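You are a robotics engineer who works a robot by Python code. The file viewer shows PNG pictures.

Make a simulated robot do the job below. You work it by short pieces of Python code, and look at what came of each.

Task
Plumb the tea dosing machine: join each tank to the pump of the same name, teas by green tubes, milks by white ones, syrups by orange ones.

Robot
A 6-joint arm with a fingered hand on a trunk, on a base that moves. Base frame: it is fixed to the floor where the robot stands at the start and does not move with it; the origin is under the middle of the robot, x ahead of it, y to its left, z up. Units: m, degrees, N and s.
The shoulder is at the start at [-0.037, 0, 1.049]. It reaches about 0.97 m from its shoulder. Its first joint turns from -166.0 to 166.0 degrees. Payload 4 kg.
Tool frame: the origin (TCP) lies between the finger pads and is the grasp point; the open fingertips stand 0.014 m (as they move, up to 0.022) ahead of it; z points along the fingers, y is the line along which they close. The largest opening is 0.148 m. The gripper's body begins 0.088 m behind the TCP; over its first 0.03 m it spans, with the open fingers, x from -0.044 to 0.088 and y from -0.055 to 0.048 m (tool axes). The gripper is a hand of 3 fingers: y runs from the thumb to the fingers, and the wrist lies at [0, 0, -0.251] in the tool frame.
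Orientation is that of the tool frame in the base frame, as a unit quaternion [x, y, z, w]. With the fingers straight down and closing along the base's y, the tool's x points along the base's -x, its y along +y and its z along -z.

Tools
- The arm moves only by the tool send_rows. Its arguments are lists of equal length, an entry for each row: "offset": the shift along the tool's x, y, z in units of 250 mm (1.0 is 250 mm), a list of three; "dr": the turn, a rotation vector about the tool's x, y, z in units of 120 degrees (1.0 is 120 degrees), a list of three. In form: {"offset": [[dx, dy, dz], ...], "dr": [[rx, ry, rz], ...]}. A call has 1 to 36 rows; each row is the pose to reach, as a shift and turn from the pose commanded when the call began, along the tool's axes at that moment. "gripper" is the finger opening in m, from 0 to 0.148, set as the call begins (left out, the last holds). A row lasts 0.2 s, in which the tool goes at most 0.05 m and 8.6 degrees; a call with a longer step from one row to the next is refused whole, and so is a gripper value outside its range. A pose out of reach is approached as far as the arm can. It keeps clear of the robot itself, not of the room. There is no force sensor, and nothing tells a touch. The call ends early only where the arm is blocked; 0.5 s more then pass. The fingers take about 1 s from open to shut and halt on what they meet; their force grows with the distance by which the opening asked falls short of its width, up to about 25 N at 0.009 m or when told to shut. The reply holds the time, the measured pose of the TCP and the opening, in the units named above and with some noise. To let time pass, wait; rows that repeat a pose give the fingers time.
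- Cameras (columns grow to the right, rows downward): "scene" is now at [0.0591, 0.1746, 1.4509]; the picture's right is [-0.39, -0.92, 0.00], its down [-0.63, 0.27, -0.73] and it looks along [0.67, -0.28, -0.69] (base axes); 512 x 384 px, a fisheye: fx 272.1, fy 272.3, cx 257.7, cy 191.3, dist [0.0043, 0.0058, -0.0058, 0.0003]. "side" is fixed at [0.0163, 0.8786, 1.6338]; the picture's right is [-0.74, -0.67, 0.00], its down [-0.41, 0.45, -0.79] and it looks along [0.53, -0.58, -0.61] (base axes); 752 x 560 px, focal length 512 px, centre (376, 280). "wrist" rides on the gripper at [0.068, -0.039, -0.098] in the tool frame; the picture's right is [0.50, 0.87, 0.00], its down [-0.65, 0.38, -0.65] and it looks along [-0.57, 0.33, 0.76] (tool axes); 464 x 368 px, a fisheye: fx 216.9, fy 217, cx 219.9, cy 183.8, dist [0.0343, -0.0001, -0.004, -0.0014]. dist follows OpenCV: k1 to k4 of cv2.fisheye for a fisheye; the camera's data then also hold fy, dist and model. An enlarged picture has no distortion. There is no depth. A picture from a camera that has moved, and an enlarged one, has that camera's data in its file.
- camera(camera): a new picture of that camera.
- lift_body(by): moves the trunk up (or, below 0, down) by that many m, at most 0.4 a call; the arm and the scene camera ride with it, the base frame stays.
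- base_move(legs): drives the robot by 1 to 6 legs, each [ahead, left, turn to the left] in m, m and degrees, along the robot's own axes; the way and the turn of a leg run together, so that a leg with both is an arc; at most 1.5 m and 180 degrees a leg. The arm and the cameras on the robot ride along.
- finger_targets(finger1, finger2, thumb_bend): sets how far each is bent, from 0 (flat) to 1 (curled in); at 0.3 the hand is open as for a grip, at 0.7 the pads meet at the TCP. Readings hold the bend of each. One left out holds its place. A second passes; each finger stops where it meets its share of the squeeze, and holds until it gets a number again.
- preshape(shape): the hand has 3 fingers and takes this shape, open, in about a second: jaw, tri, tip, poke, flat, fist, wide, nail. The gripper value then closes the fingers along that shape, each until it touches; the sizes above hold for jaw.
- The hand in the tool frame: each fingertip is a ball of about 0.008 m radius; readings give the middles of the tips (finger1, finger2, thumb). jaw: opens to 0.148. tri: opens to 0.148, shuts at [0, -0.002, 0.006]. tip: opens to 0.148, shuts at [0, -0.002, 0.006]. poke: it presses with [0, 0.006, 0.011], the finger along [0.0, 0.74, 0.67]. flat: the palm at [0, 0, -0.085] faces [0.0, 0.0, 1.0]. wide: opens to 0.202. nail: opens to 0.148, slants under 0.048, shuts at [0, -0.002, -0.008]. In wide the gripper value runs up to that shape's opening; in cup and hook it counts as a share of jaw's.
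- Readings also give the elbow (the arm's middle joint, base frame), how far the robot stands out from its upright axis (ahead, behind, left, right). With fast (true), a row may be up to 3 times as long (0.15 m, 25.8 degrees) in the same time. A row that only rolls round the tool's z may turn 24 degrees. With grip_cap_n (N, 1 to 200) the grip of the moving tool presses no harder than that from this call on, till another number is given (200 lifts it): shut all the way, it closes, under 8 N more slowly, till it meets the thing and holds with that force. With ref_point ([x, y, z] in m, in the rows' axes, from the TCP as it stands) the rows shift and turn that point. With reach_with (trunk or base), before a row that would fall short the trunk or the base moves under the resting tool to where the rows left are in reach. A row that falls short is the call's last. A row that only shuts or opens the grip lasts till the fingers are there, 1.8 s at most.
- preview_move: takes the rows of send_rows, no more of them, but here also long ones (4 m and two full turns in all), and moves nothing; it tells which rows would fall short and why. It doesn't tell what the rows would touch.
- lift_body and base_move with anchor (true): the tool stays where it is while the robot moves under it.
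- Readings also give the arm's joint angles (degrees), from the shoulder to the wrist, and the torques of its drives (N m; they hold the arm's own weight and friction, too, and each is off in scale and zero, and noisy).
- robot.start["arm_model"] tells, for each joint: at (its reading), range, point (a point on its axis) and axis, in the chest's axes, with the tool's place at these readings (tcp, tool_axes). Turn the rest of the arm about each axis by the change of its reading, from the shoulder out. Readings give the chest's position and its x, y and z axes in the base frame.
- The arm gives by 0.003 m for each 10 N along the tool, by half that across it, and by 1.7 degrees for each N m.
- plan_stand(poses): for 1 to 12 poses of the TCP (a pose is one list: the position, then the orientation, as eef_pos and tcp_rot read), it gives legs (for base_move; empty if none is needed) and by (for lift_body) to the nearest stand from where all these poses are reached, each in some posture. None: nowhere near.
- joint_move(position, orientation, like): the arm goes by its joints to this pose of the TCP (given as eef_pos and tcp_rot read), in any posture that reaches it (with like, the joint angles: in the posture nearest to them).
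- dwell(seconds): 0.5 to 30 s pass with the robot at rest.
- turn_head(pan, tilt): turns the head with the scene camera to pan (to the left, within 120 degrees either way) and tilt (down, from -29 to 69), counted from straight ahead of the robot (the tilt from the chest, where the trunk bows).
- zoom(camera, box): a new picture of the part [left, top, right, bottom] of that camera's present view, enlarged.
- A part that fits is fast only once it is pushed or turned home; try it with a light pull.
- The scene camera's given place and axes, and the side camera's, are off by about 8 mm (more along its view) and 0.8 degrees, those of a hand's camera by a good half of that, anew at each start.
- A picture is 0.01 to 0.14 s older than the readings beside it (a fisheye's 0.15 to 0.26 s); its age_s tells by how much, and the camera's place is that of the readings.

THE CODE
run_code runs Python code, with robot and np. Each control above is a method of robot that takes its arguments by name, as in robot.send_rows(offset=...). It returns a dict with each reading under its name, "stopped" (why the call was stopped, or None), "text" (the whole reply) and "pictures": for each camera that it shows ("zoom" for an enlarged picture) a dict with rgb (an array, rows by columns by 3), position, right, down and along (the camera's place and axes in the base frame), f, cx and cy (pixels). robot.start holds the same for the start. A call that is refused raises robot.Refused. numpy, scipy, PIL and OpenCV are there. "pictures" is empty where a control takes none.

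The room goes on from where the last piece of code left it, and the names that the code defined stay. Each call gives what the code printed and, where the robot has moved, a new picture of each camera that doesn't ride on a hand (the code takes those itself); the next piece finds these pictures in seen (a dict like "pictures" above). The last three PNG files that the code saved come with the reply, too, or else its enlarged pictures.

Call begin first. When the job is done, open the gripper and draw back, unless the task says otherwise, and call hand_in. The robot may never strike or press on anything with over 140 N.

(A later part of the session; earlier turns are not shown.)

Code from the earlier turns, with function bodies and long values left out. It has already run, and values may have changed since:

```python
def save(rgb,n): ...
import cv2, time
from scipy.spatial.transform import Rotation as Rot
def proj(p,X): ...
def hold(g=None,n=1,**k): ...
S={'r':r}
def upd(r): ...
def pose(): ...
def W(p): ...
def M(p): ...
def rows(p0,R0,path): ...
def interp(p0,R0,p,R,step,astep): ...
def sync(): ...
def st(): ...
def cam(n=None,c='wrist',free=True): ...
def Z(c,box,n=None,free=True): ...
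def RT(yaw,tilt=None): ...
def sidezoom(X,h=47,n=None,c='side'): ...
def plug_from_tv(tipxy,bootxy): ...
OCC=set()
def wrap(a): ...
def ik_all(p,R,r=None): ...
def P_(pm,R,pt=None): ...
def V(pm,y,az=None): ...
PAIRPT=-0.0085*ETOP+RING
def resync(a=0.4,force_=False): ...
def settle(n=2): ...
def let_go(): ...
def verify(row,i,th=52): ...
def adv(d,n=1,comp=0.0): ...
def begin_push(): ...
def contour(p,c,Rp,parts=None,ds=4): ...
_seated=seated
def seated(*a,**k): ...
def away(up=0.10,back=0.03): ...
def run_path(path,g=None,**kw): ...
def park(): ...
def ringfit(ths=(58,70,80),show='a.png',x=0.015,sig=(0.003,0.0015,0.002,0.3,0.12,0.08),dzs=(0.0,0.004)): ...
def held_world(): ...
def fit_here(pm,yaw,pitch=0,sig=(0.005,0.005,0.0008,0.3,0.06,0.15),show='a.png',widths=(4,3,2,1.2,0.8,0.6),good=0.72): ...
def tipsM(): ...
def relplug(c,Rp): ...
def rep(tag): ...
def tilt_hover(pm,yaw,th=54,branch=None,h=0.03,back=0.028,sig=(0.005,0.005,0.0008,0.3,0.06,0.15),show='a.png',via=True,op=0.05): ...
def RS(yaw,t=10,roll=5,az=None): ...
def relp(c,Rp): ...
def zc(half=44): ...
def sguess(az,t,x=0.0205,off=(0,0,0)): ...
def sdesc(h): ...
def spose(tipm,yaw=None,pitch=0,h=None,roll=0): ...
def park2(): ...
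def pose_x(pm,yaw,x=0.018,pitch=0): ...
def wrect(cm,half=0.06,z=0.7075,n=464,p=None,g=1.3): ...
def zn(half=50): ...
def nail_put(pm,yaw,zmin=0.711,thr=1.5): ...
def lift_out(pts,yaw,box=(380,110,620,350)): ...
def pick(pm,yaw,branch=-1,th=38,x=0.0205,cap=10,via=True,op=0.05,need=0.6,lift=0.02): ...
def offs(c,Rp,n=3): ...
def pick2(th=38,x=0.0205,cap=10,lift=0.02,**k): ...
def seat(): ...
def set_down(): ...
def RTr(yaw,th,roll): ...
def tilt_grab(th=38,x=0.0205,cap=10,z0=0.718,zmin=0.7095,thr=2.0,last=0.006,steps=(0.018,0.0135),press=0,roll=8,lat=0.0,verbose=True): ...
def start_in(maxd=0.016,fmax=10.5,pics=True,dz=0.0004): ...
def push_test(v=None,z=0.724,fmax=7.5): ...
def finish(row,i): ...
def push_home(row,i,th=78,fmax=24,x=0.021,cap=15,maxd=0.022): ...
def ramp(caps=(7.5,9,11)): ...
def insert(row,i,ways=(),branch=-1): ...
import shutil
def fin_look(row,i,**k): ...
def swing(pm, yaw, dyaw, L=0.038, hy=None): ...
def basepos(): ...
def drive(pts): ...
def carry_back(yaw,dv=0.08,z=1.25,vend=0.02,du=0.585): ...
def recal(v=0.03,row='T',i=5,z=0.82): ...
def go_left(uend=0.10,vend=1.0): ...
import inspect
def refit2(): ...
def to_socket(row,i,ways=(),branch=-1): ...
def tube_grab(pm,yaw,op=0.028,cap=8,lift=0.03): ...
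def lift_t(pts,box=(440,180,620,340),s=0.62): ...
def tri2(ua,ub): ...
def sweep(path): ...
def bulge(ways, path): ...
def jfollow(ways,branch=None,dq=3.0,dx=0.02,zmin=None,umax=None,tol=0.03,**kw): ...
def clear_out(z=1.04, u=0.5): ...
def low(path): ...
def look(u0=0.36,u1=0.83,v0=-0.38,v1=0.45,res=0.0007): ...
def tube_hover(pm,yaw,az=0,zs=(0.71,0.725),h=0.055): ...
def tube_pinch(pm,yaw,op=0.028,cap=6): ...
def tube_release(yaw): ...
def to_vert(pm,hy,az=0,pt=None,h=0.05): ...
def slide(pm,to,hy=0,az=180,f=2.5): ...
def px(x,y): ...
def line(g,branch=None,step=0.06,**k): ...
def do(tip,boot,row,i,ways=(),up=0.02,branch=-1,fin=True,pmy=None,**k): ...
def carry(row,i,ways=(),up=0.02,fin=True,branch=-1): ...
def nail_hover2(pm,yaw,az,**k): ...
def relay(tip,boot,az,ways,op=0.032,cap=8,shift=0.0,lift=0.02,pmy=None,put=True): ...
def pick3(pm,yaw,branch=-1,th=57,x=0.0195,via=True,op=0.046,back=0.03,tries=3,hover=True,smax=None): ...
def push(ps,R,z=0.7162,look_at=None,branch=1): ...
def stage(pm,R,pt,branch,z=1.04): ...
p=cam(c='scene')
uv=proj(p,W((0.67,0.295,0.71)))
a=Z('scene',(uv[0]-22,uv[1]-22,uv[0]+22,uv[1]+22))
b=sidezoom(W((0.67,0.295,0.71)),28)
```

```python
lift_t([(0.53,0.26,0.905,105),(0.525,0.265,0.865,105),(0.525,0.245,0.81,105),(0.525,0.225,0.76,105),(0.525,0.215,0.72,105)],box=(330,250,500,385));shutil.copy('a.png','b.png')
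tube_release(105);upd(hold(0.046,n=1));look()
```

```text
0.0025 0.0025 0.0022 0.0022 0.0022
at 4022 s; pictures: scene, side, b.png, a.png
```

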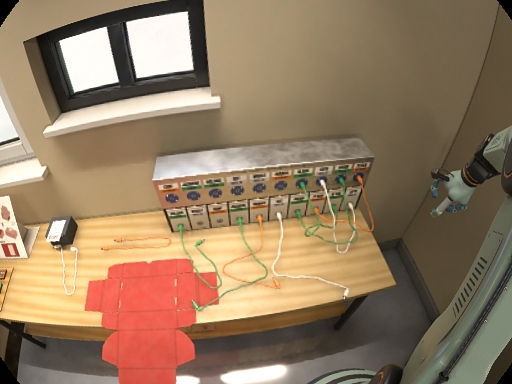

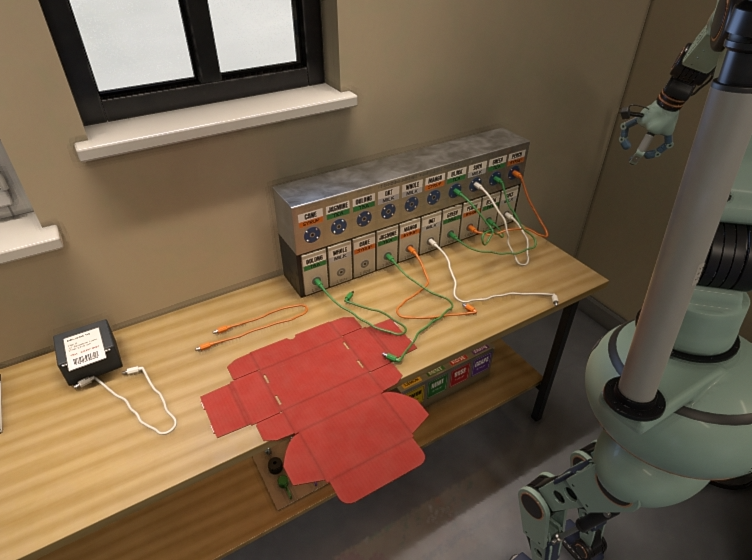

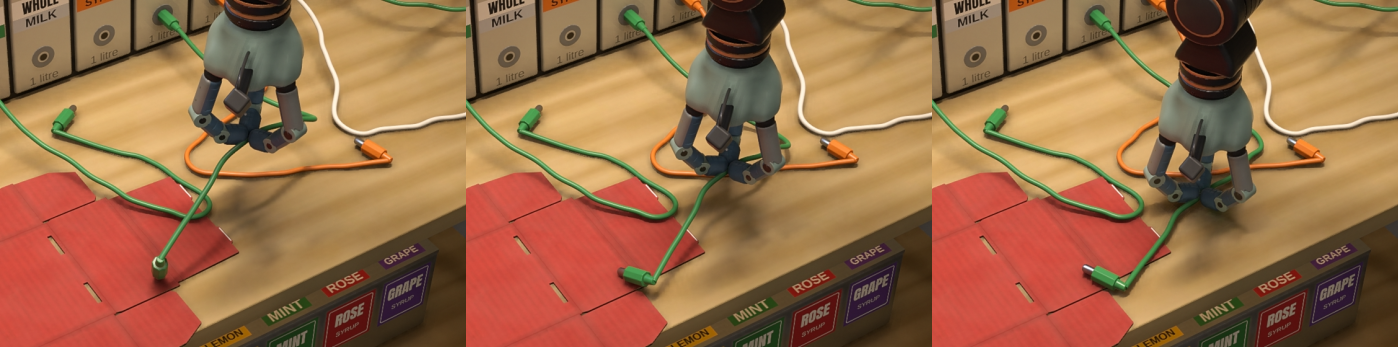

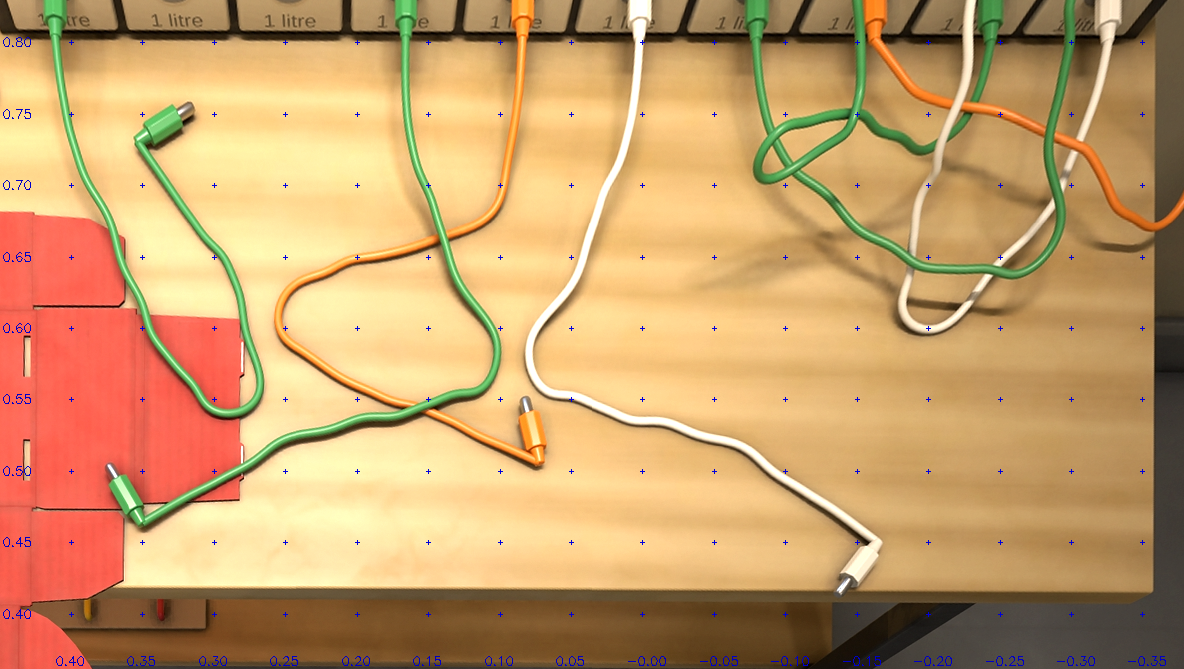

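```python
print(relay((838,594),(879,541),180,[(0.47,-0.155,0.76,200),(0.52,-0.16,0.76,255),(0.54,-0.162,0.745,280)],op=0.032))
```

```text
plug [ 0.4332 -0.15    0.7133] [143.   -2.1] {'x': [2.5, -0.5, 1.7, 3.7, 2.2, -0.2], 'inl': 144, 'n': 164, 'mad': 0.043}
[(0.7123, 1.4), (0.7115, 2.4)] width 0.0195 0.0189 [[-6.0, -12.6, -9.8], [-8.6, 15.0, -9.1], [14.6, -0.6, -8.8]]
width 0.017
put at 0.7115000000000004
True
at 4069 s; pictures: scene, side, b.png, a.png
```

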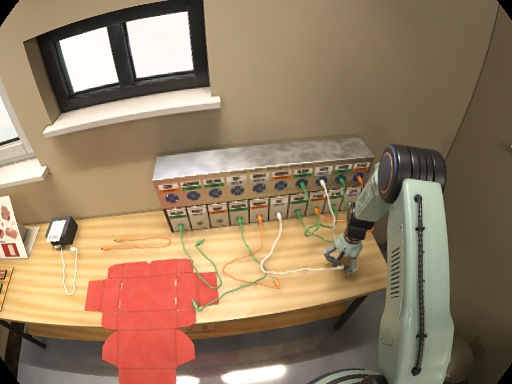

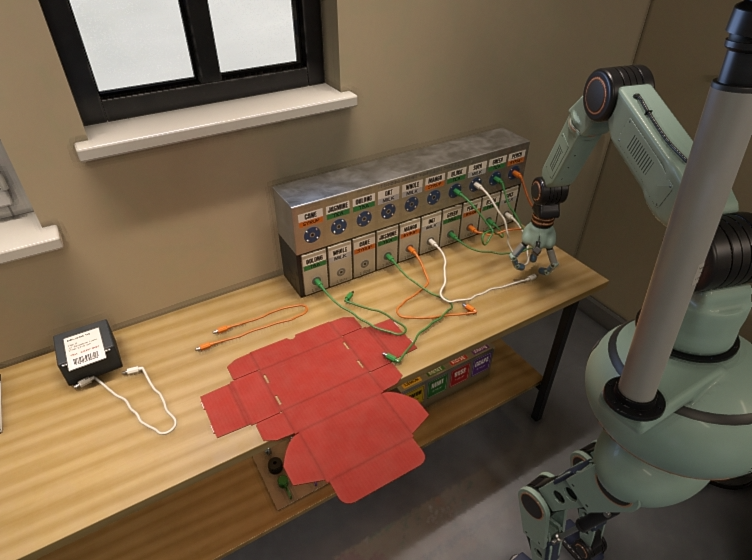

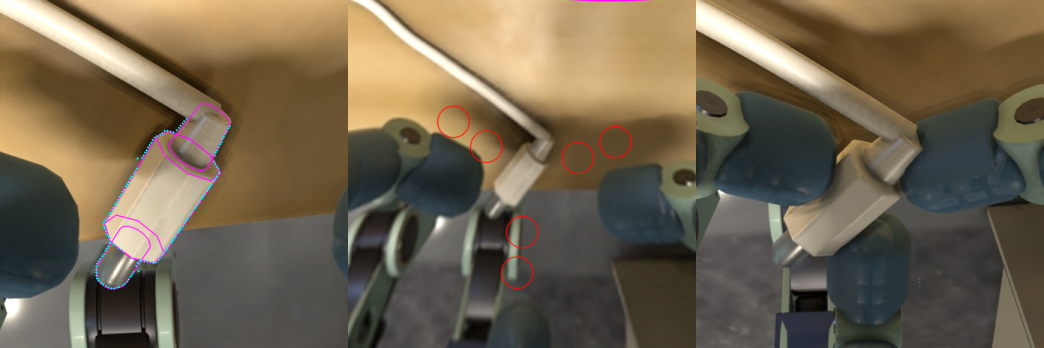

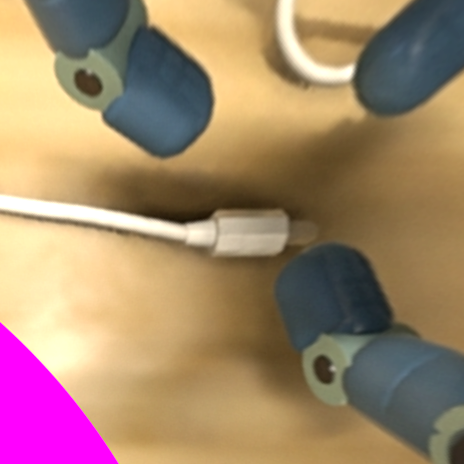

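```python
pm,yaw=plug_from_tv((319,231),(187,234));ways=[(0.545,-0.15,0.80,-80),(0.555,-0.06,0.90,-55),(0.59,0.06,0.925,-25),(0.65,0.15,0.92,-5),(0.715,0.169,0.905,0)]
okk=True
for q in [(*pm,yaw)]+ways:
    s=[np.round(s_).tolist() for s_ in ik_all(*P_(q[:3],RT(q[3],59),PAIRPT)) if s_[5]<0];print(np.round(q,3),s);okk&=bool(s)
if okk: print(do((319,231),(187,234),'P',3,ways=ways,smax=0.002))
```

```text
[  0.54   -0.165   0.712 -88.698] [[-4.0, 76.0, 0.0, 88.0, 99.0, -60.0, 47.0]]
[  0.545  -0.15    0.8   -80.   ] [[-5.0, 62.0, 0.0, 104.0, 91.0, -59.0, 49.0]]
[  0.555  -0.06    0.9   -55.   ] [[-14.0, 44.0, 0.0, 124.0, 74.0, -58.0, 52.0]]
[  0.59    0.06    0.925 -25.   ] [[-21.0, 39.0, 0.0, 130.0, 50.0, -56.0, 53.0]]
[ 0.65  0.15  0.92 -5.  ] [[-21.0, 42.0, 0.0, 121.0, 31.0, -49.0, 51.0]]
[0.715 0.169 0.905 0.   ] [[-18.0, 48.0, 0.0, 109.0, 25.0, -42.0, 49.0]]
[ 0.5397 -0.1652  0.712 ] -88.69804732742118
plug [ 0.5405 -0.1648  0.7132] [-90.1  -2.8] {'x': [-0.4, 0.7, 1.2, -0.8, 2.9, -1.4], 'inl': 88, 'n': 110, 'mad': 0.088}
shut [0.4 0.8 2.5] 0.0179 [[-19.4, -13.7, 0.7], [-20.3, 14.5, 0.6], [-14.5, 0.2, 15.0]] 28.2
eff tilt 60.0 side -3.0 tip [ 5.8  5.2 35.6] fingers [[-19.5, -14.1, 1.7], [-20.4, 13.1, 1.1], [-11.9, -0.6, 19.3]] {'x': [0.5, 0.2, 0.5, -1.2, 1.1, -3.0], 'inl': 81, 'n': 106, 'mad': 0.098} 0.0171
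held True 27.2 seat 1.4
refit eff tilt 60.3 side -0.1 tip [ 7.4  4.1 36.2] fingers [[-19.6, -13.2, 2.3], [-20.5, 12.5, 0.7], [-15.7, -1.6, 16.1]] 58 88 0.088 25.7
ramped True seat 1.5
t 4122.8 M [0.7461 0.1688 0.9154] q [-17.3, 50.1, 0.0, 102.9, 25.0, -39.9, 47.8] w 0.0141 err [-0.1   0.07  0.24] [0.01 0.03 0.12]
refit eff tilt 60.8 side 0.1 tip [ 6.9  3.9 36.6] fingers [[-20.6, -13.1, 3.0], [-20.6, 12.6, 1.1], [-15.9, -1.5, 16.5]] 65 91 0.12 25.8
sockets ['P3', 'T2'] off [0.2 1.  0.4] res 0.5
refit eff tilt 61.2 side -0.1 tip [ 6.6  4.1 37.1] fingers [[-19.9, -12.6, 2.7], [-21.0, 12.8, 1.2], [-16.4, -1.3, 16.7]] 59 83 0.133 25.4
sockets ['P3'] off [0.5 0.5 0.3] res 0.0
tipoff [-11.2  -0.2  -0.1]
[(2, 2.8, -1.0, -0.1, 0.1), (4, 4.3, 0.0, -0.1, -0.4), (6, 7.2, 0.3, 0.1, -0.5), (8, 7.6, -0.8, -0.4, -0.8), (10, 8.0, -3.7, -0.4, 0.9), (12, 10.6, -4.5, 0.3, 0.1), (14, 12.4, -5.1, 0.4, 0.1), (16, 15.1, -7.1, -0.2, 0.4), (18, 13.4, -9.2, 0.4, 1.0)] [[-7.1, -12.4, 5.2], [-7.7, 12.6, 5.2], [2.9, -0.3, 1.1]] 25.0
body front to face 4.6 mm v,z [1.  0.5] [ 0.4 -0. ] {'x': [0.4, 0.8, 0.5, -5.3, -0.0, 0.7], 'inl': 107, 'n': 126, 'mad': 0.117}
[0.9 0.2 1.2] [[-7.0, -10.9, 5.2], [-5.8, 9.8, 4.6], [12.5, -0.4, 4.4]]
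click False [(0, 0.6, 0.9, 0.3, 1.2), (2, 0.2, -1.1, 0.6, 0.1), (4, 0.6, -7.0, 0.3, 1.0), (6, 1.7, -9.5, 0.7, 1.2), (8, 1.6, -12.5, 0.7, 1.8), (10, 4.6, -12.8, 0.3, 0.1), (12, 7.3, -13.7, 0.6, 0.1), (14, 6.7, -15.9, -0.2, -1.6), (16, 8.5, -20.6, -0.3, 0.8), (18, 8.5, -23.5, -0.0, 0.4), (20, 8.5, -25.5, -1.1, 2.1)] [[-7.9, -9.9, 4.9], [-6.2, 11.4, 5.2], [11.7, -0.8, 3.5]]
body front to face -1.5 mm v,z [0.8 0.5] [0.4 0.8] {'x': [2.5, 0.7, 0.0, 16.5, -0.4, 1.0], 'inl': 126, 'n': 130, 'mad': 0.096}
HOME P 3
Traceback (most recent call last):
  File "code248", line 13, in carry
    if ok and fin: return fin_look(row,i)
                          ~~~~~~~~^^^^^^^
  File "code170", line 4, in fin_look
    if ok: away(0.10,0.07);look(**k)
                           ~~~~^^^^^
  File "code233", line 38, in look
    clear_out();stage((0.48,-0.38,1.07),RT(0,15),np.zeros(3),1,z=1.07);settle();topview(u0,u1,v0,v1,res=res)
                ~~~~~^^^^^^^^^^^^^^^^^^^^^^^^^^^^^^^^^^^^^^^^^^^^^^^^^
  File "code268", line 8, in stage
    raise RuntimeError('no safe staging')
RuntimeError: no safe staging
at 4163 s; pictures: scene, side, c.png, a.png, b.png
```

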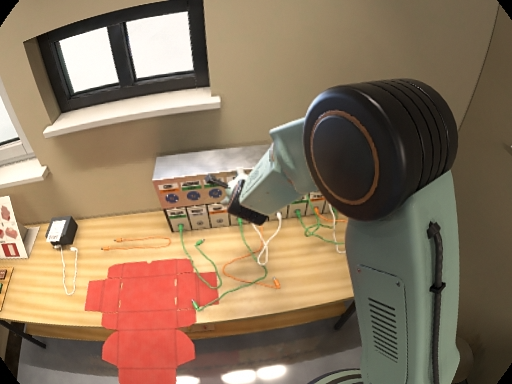

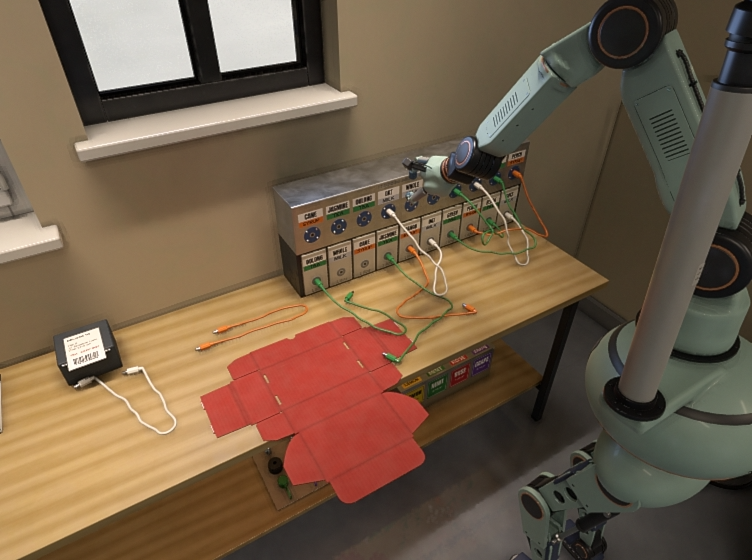

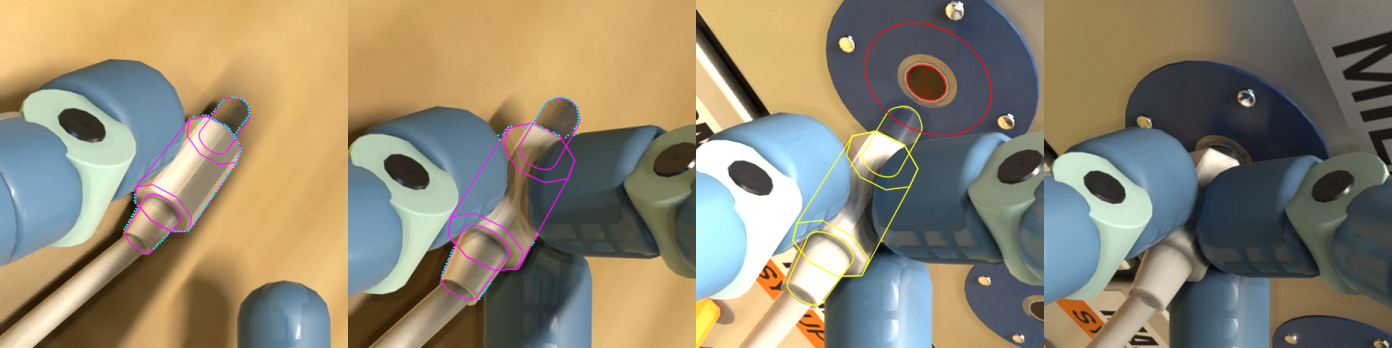

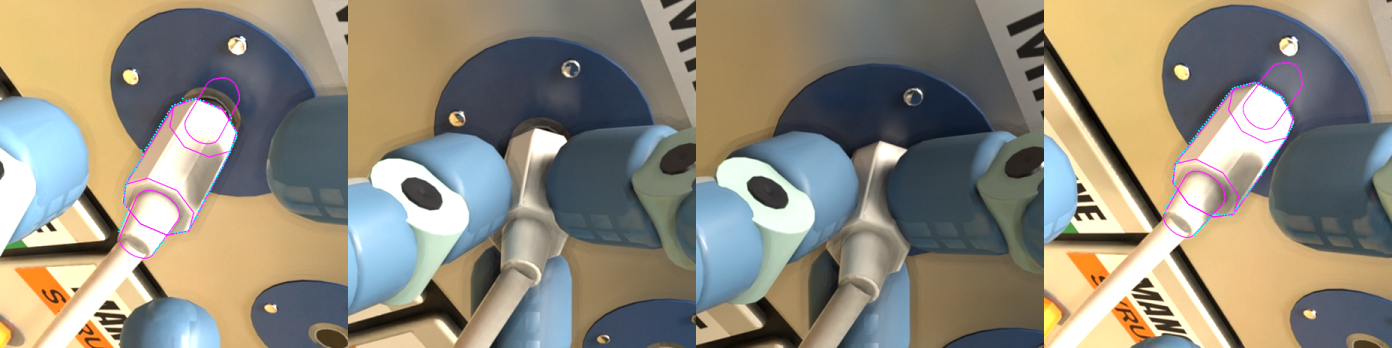

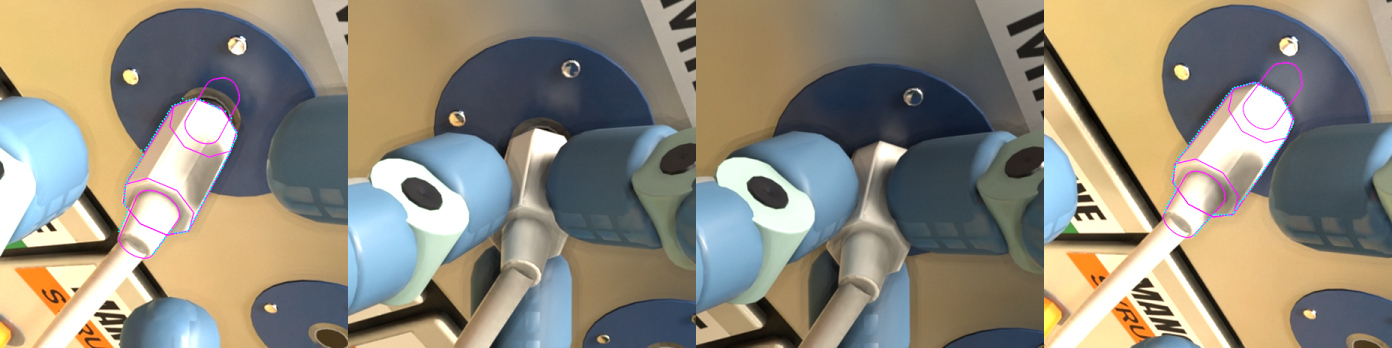

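```python
def clear_out(z=1.04,u=0.50):
    p,R=S['cmd'];m=M(p);path=[]
    if m[0]>0.70 and m[2]<0.95: m=m+[-0.03,0,0.02];path.append((W(m),R))
    if m[2]<z:
        a=m.copy();a[2]=z;a[0]=max(min(m[0],u),m[0]-0.4*(z-m[2]))
        for t in np.linspace(0,1,int(np.linalg.norm(a-m)/0.03)+2)[1:]: path.append((W(m+(a-m)*t),R))
        m=a
    if m[0]>0.61: path.append((W([0.60,m[1],m[2]+0.02]),R))
    if path: jfollow(path,None,dq=3.8,dx=0.04)
look()
```

```text
POSTURE differs [2.6, 20.5, 0.0, 115.4, 25.5, 0.0, 30.6] [49.2 26.9  0.  92.  19.8 49.5 -0.6]
at 4167 s; pictures: scene, side, a.png
```

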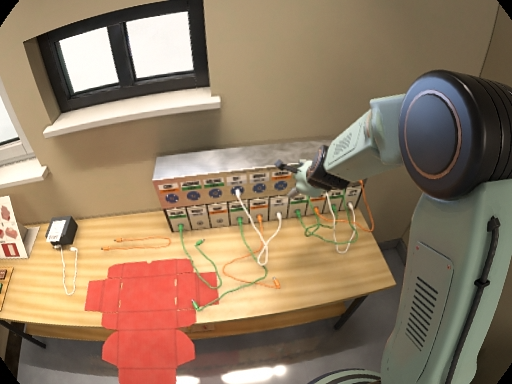

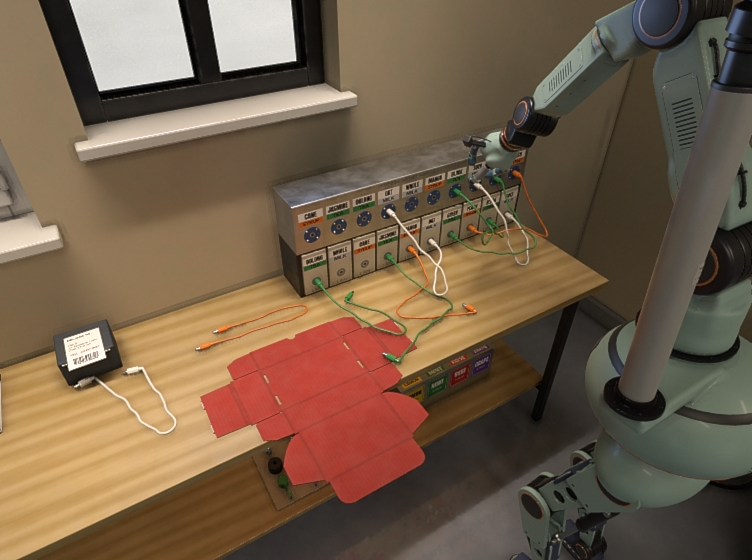

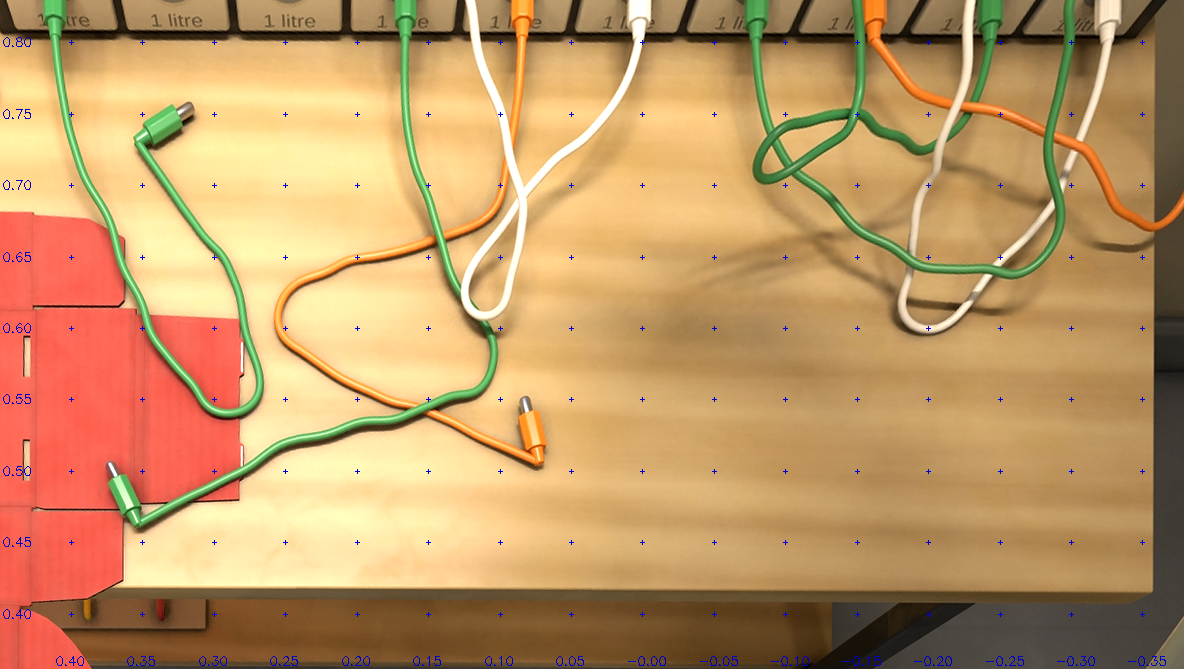

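```python
print(S['r']['text'][:600]);st();print(M(S['cmd'][0]));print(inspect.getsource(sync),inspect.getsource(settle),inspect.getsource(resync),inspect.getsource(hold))
```

```text
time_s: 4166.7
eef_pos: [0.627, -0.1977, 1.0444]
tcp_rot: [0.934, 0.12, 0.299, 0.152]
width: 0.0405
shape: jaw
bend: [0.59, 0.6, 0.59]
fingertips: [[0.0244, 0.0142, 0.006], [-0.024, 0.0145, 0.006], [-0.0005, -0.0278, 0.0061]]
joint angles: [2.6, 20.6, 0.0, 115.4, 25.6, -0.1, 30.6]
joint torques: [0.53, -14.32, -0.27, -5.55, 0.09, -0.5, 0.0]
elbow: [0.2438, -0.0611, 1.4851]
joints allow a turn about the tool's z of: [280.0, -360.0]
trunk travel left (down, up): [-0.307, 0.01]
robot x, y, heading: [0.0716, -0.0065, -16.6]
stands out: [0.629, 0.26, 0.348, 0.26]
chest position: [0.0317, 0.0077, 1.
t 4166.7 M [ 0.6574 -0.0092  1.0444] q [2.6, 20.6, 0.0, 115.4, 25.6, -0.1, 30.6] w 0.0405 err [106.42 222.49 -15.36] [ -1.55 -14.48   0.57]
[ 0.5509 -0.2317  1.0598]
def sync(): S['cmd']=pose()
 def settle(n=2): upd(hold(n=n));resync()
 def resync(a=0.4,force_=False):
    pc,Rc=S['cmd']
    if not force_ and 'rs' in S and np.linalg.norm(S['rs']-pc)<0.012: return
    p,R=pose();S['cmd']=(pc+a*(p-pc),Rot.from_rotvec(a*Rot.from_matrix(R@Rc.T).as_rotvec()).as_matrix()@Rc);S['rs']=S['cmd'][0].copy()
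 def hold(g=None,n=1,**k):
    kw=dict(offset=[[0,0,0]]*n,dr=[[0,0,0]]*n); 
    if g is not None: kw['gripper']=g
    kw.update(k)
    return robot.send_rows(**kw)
at 4167 s; pictures: none, as the robot has not moved
```

```python
class Short(Exception): pass
def run_path(path,g=None,**kw):
    pp=[];prev=S['cmd']
    for pr in path:
        pp+=interp(prev[0],prev[1],pr[0],pr[1],0.048,8.3);prev=pr
    path=pp;i=0
    while i<len(path):
        p0,R0=S['cmd']; ch=[]
        for pr in path[i:i+36]:
            if ch and np.degrees(Rot.from_matrix(R0.T@pr[1]).magnitude())>110: break
            ch.append(pr)
        off,dr=rows(p0,R0,ch);k=dict(offset=off,dr=dr,**kw)
        if g is not None and i==0:k['gripper']=g
        r=upd(robot.send_rows(**k)); S['cmd']=ch[-1]; i+=len(ch)
        if r.get('stopped'): print(r['text']); sync(); return r
        p,R=pose()
        if np.linalg.norm(p-S['cmd'][0])>0.025 or np.degrees(Rot.from_matrix(R.T@S['cmd'][1]).magnitude())>8:
            t=r['text'];upd(hold(n=2));sync();S['rs']=S['cmd'][0].copy();raise Short(t[:200]+' ... '+t[-300:])
    return r
_stage=stage
def stage(*a,**k):
    for n in range(3):
        try: return _stage(*a,**k)
        except Short as e: print('short:',S['r']['joint angles'])
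    raise Short('stage')
sync();S['rs']=S['cmd'][0].copy();stage((0.48,-0.38,1.07),RT(0,15),np.zeros(3),1,z=1.07);settle();st()
```

```text
t 4171.6 M [ 0.4815 -0.38    1.0672] q [49.4, 27.6, 0.0, 91.5, 20.0, 49.6, -0.6] w 0.0406 err [ 0.9   0.02 -1.68] [ 0.23  0.   -0.17]
at 4172 s; pictures: scene, side
```

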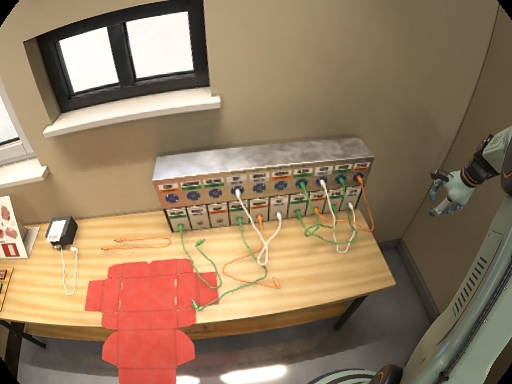

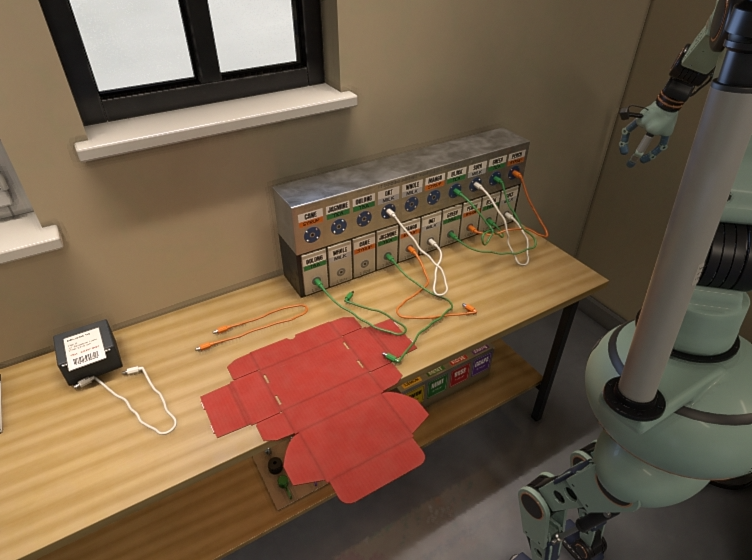

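```python
a=Z('side',(400,225,500,325));b=Z('scene',(230,215,300,295));print(a['rgb'].shape,b['rgb'].shape);save(np.hstack([a['rgb'],cv2.resize(b['rgb'],(747,560))]),'a.png')
```

```text
(560, 752, 3) (512, 512, 3)
at 4172 s; pictures: a.png
```

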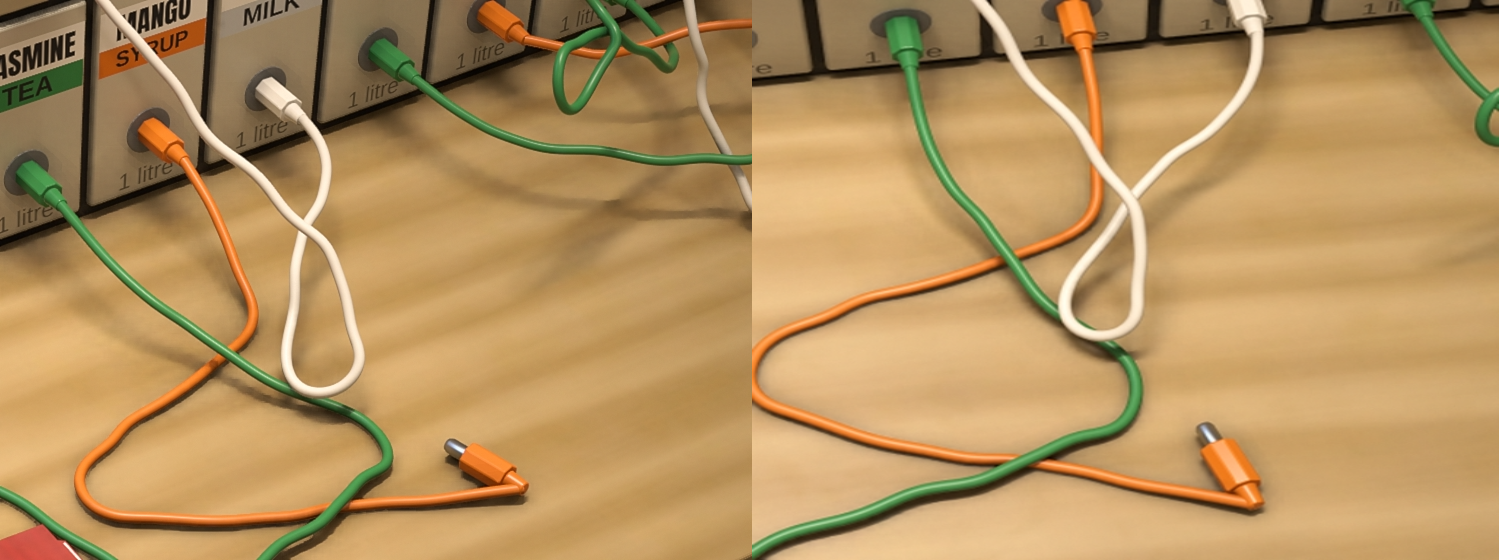

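```python
print(relay((525,397),(541,464),0,[(0.51,0.02,0.745,-30),(0.495,-0.10,0.755,-70),(0.485,-0.225,0.755,-90),(0.505,-0.205,0.745,-88)],op=0.028,shift=-0.002))
```

```text
plug [0.5253 0.0779 0.7118] [14.4  3.6] {'x': [-0.7, 1.7, -0.3, -9.4, -3.7, 0.6], 'inl': 143, 'n': 161, 'mad': 0.077}
[(0.72, -0.1), (0.716, 2.8)] width 0.0177 0.0162 [[-6.5, -14.6, -9.1], [-9.3, 15.7, -8.0], [10.9, -2.1, -8.6]]
width 0.0158
put at 0.7190000000000001
True
at 4213 s; pictures: scene, side, b.png, a.png
```

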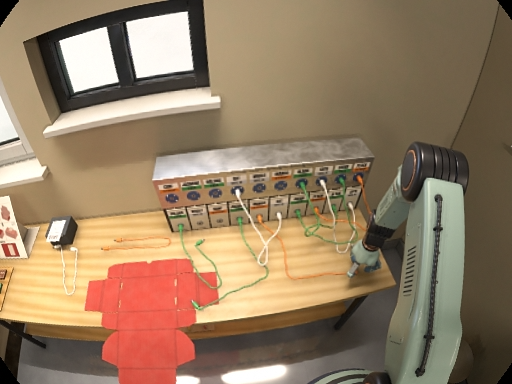

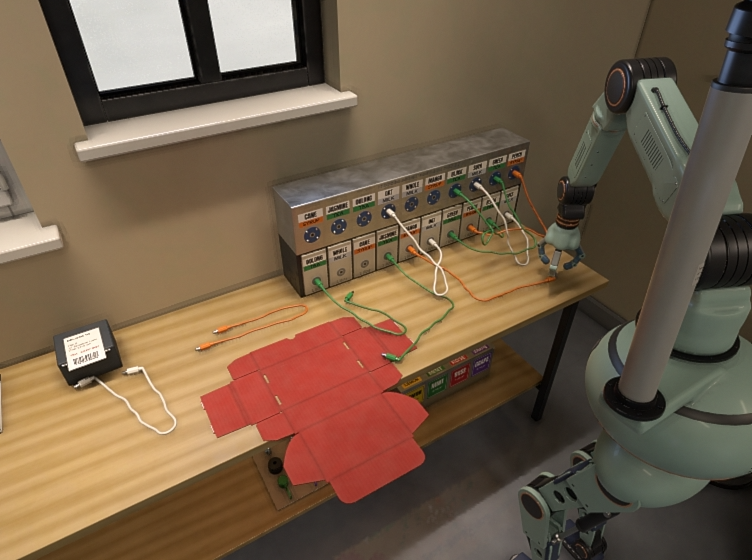

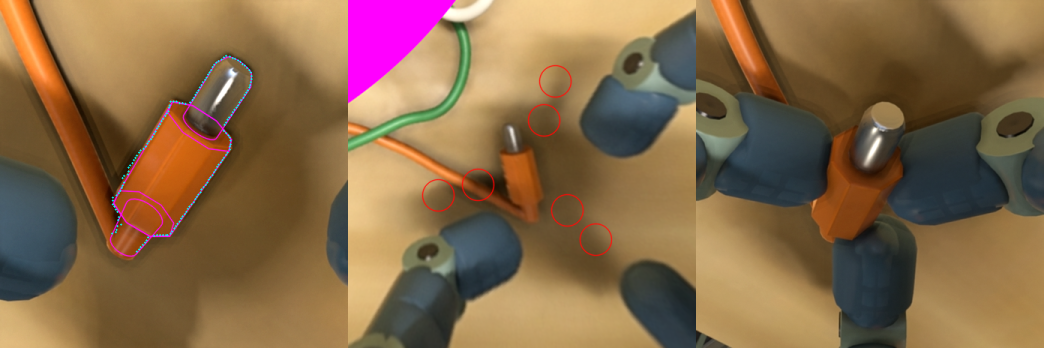

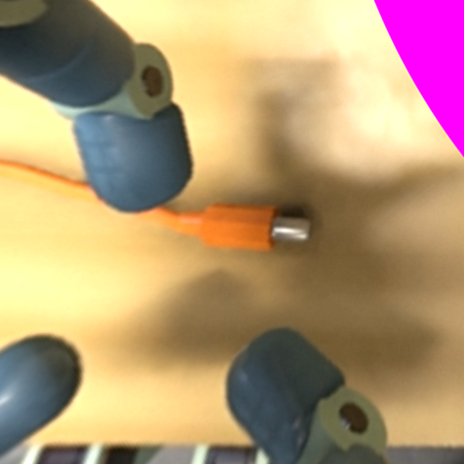

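```python
def try_do(tip,boot,row,i,ways,**k):
    pm,yaw=plug_from_tv(tip,boot);okk=True
    for q in [(*pm,yaw)]+list(ways):
        s=[np.round(s_).tolist() for s_ in ik_all(*P_(q[:3],RT(q[3],59),PAIRPT)) if s_[5]<0];okk&=bool(s)
        if not s: print('no IK',q)
    if okk: print(do(tip,boot,row,i,ways=ways,**{**dict(smax=0.002),**k}))
try_do((309,230),(180,222),'P',5,[(0.515,-0.19,0.80,-85),(0.545,-0.09,0.90,-55),(0.595,0.0,0.93,-25),(0.66,0.013,0.925,-5),(0.715,0.013,0.907,0)])
```

```text
[ 0.5075 -0.2051  0.712 ] -93.54868197390438
plug [ 0.5056 -0.208   0.7121] [-94.8  -2. ] {'x': [3.0, -1.7, 0.1, 0.7, 2.0, -1.2], 'inl': 78, 'n': 108, 'mad': 0.13}
shut [0.9 0.4 2.9] 0.0166 [[-18.9, -12.6, 3.4], [-20.0, 14.0, 3.4], [-13.5, 0.5, 17.0]] 26.5
eff tilt 58.6 side -5.1 tip [ 5.4  5.7 33.4] fingers [[-17.2, -13.6, 1.9], [-19.3, 14.0, 1.9], [-9.2, -0.1, 18.5]] {'x': [-1.3, -0.6, 0.2, 0.2, -0.4, -5.1], 'inl': 88, 'n': 95, 'mad': 0.057} 0.0168
held True 27.7 seat 1.9
refit eff tilt 58.5 side -5.4 tip [ 5.6  6.3 33.8] fingers [[-16.5, -13.1, 2.6], [-19.9, 14.1, 1.7], [-11.7, 0.6, 15.9]] 83 87 0.058 27.5
ramped True seat 2.2
t 4265.8 M [0.748  0.0125 0.9148] q [3.1, 47.9, 0.0, 106.7, -11.9, -38.4, 65.2] w 0.0164 err [-0.03  0.02 -0.3 ] [ 0.06 -0.01  0.12]
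refit eff tilt 48.0 side -5.0 tip [ 9.6  8.7 31. ] fingers [[-17.6, -13.6, 2.5], [-20.7, 12.0, 2.6], [-10.0, 1.6, 16.0]] 65 87 0.129 25.8
sockets ['P5'] off [0.4 0.8 0. ] res 0.1
refit eff tilt 42.8 side -3.4 tip [11.4  8.8 29.4] fingers [[-16.6, -13.4, 3.5], [-19.2, 12.8, 2.4], [-6.8, -0.4, 14.5]] 80 97 0.056 26.3
sockets ['P5'] off [0.8 0.5 0.5] res 0.1
tipoff [-11.9   0.9   2.3]
[(2, 1.5, -0.5, 0.0, 0.1), (4, 4.7, -0.2, -0.3, 0.1), (6, 6.4, -0.3, -0.5, -0.9), (8, 8.8, -2.8, -0.2, 1.8), (10, 10.2, -3.6, -0.3, 0.9), (12, 10.0, -7.0, -1.2, 2.6), (14, 11.6, -6.6, -0.7, 2.4), (16, 13.7, -6.3, -0.7, 1.7), (18, 15.5, -5.3, -0.9, 1.3)] [[-3.4, -10.6, 4.4], [-5.0, 10.1, 3.7], [2.7, 0.3, 0.4]] 20.9
body front to face -1.7 mm v,z [-0.5  0.4] [-1.8  1.8] {'x': [2.7, -0.1, -0.1, 9.6, -1.9, -1.4], 'inl': 27, 'n': 118, 'mad': 0.142}
[-0.  -0.1  0.1] [[-3.3, -4.8, 7.4], [-2.5, 5.6, 6.0], [6.3, 0.5, 6.9]]
click False [(0, 0.0, -1.7, 0.1, 0.7), (2, 1.3, -1.1, -0.2, 0.5), (4, 3.7, -0.7, -0.2, 0.2), (6, 5.0, -0.1, 0.1, 0.0), (8, 8.0, 0.3, 0.0, -0.1), (10, 10.0, -0.9, 0.0, -0.4), (12, 10.3, -4.6, -0.6, 0.4), (14, 11.3, -9.1, -0.5, 1.2), (16, 11.6, -13.8, -0.2, 1.3), (18, 11.8, -16.6, -1.2, 1.5), (20, 11.9, -23.2, -1.1, 2.4), (22, 10.8, -27.3, -0.7, 0.9)] [[-4.2, -5.5, 5.5], [-3.3, 6.5, 6.2], [5.4, 1.4, 4.4]]
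body front to face -0.9 mm v,z [ 0.2 -0.4] [ 1.6 -2.4] {'x': [1.9, -0.3, 0.2, 18.5, 2.7, 1.5], 'inl': 29, 'n': 126, 'mad': 0.155}
HOME P 5
True
at 4316 s; pictures: scene, side, c.png, b.png, a.png
```

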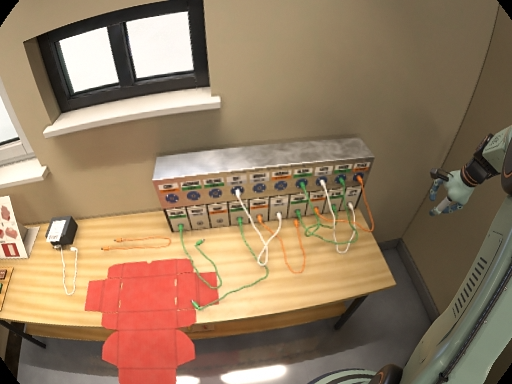

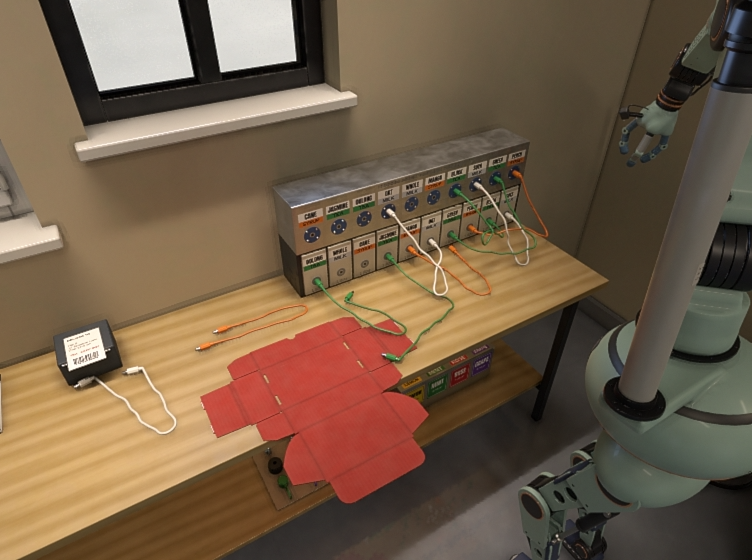

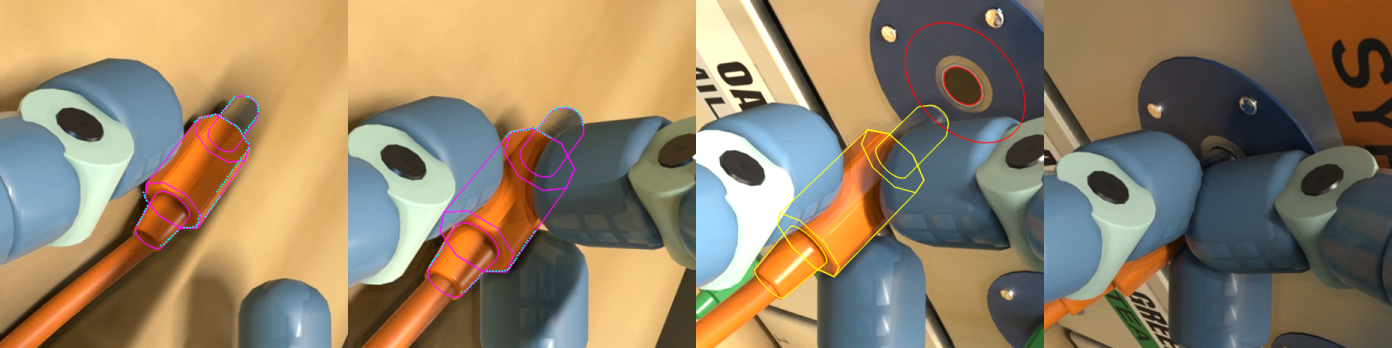

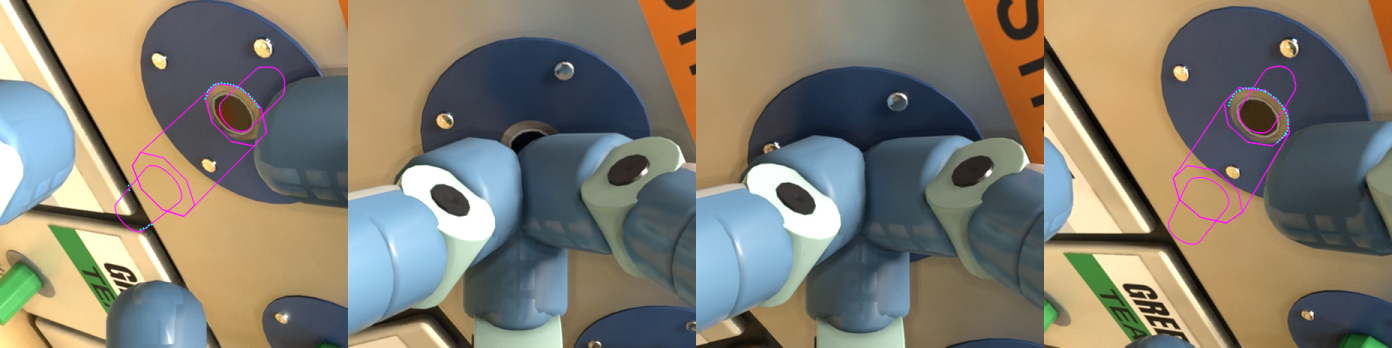

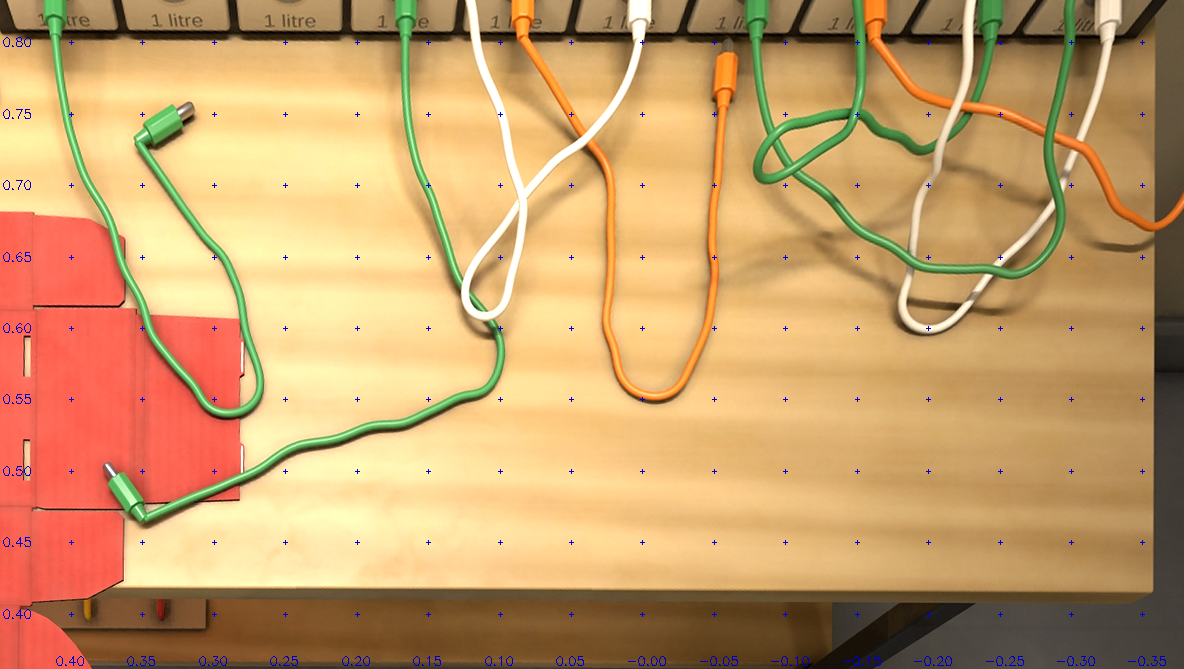

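```python
OCC.discard(('P',5));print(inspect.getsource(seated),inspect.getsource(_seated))
a=Z('side',(440,185,550,265));b=Z('scene',(285,195,365,275));save(np.hstack([a['rgb'],cv2.resize(b['rgb'],(747,560))]),'a.png')
```

```text
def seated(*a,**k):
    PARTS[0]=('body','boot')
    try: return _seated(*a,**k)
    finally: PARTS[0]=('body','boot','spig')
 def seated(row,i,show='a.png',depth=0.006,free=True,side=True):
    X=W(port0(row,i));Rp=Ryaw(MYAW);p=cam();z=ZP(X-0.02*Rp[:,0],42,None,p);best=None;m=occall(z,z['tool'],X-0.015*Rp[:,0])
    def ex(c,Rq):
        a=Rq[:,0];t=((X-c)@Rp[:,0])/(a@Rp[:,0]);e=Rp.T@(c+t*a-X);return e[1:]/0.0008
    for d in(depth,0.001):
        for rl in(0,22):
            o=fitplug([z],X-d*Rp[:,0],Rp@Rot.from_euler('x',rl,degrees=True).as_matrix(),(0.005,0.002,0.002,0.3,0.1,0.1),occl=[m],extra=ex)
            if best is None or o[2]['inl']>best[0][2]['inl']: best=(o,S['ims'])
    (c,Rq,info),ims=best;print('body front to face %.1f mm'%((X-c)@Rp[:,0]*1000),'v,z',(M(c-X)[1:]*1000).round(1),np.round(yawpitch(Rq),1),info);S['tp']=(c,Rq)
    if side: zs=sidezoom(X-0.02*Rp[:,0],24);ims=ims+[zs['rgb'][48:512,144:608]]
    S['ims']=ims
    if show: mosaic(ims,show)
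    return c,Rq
at 4316 s; pictures: a.png
```

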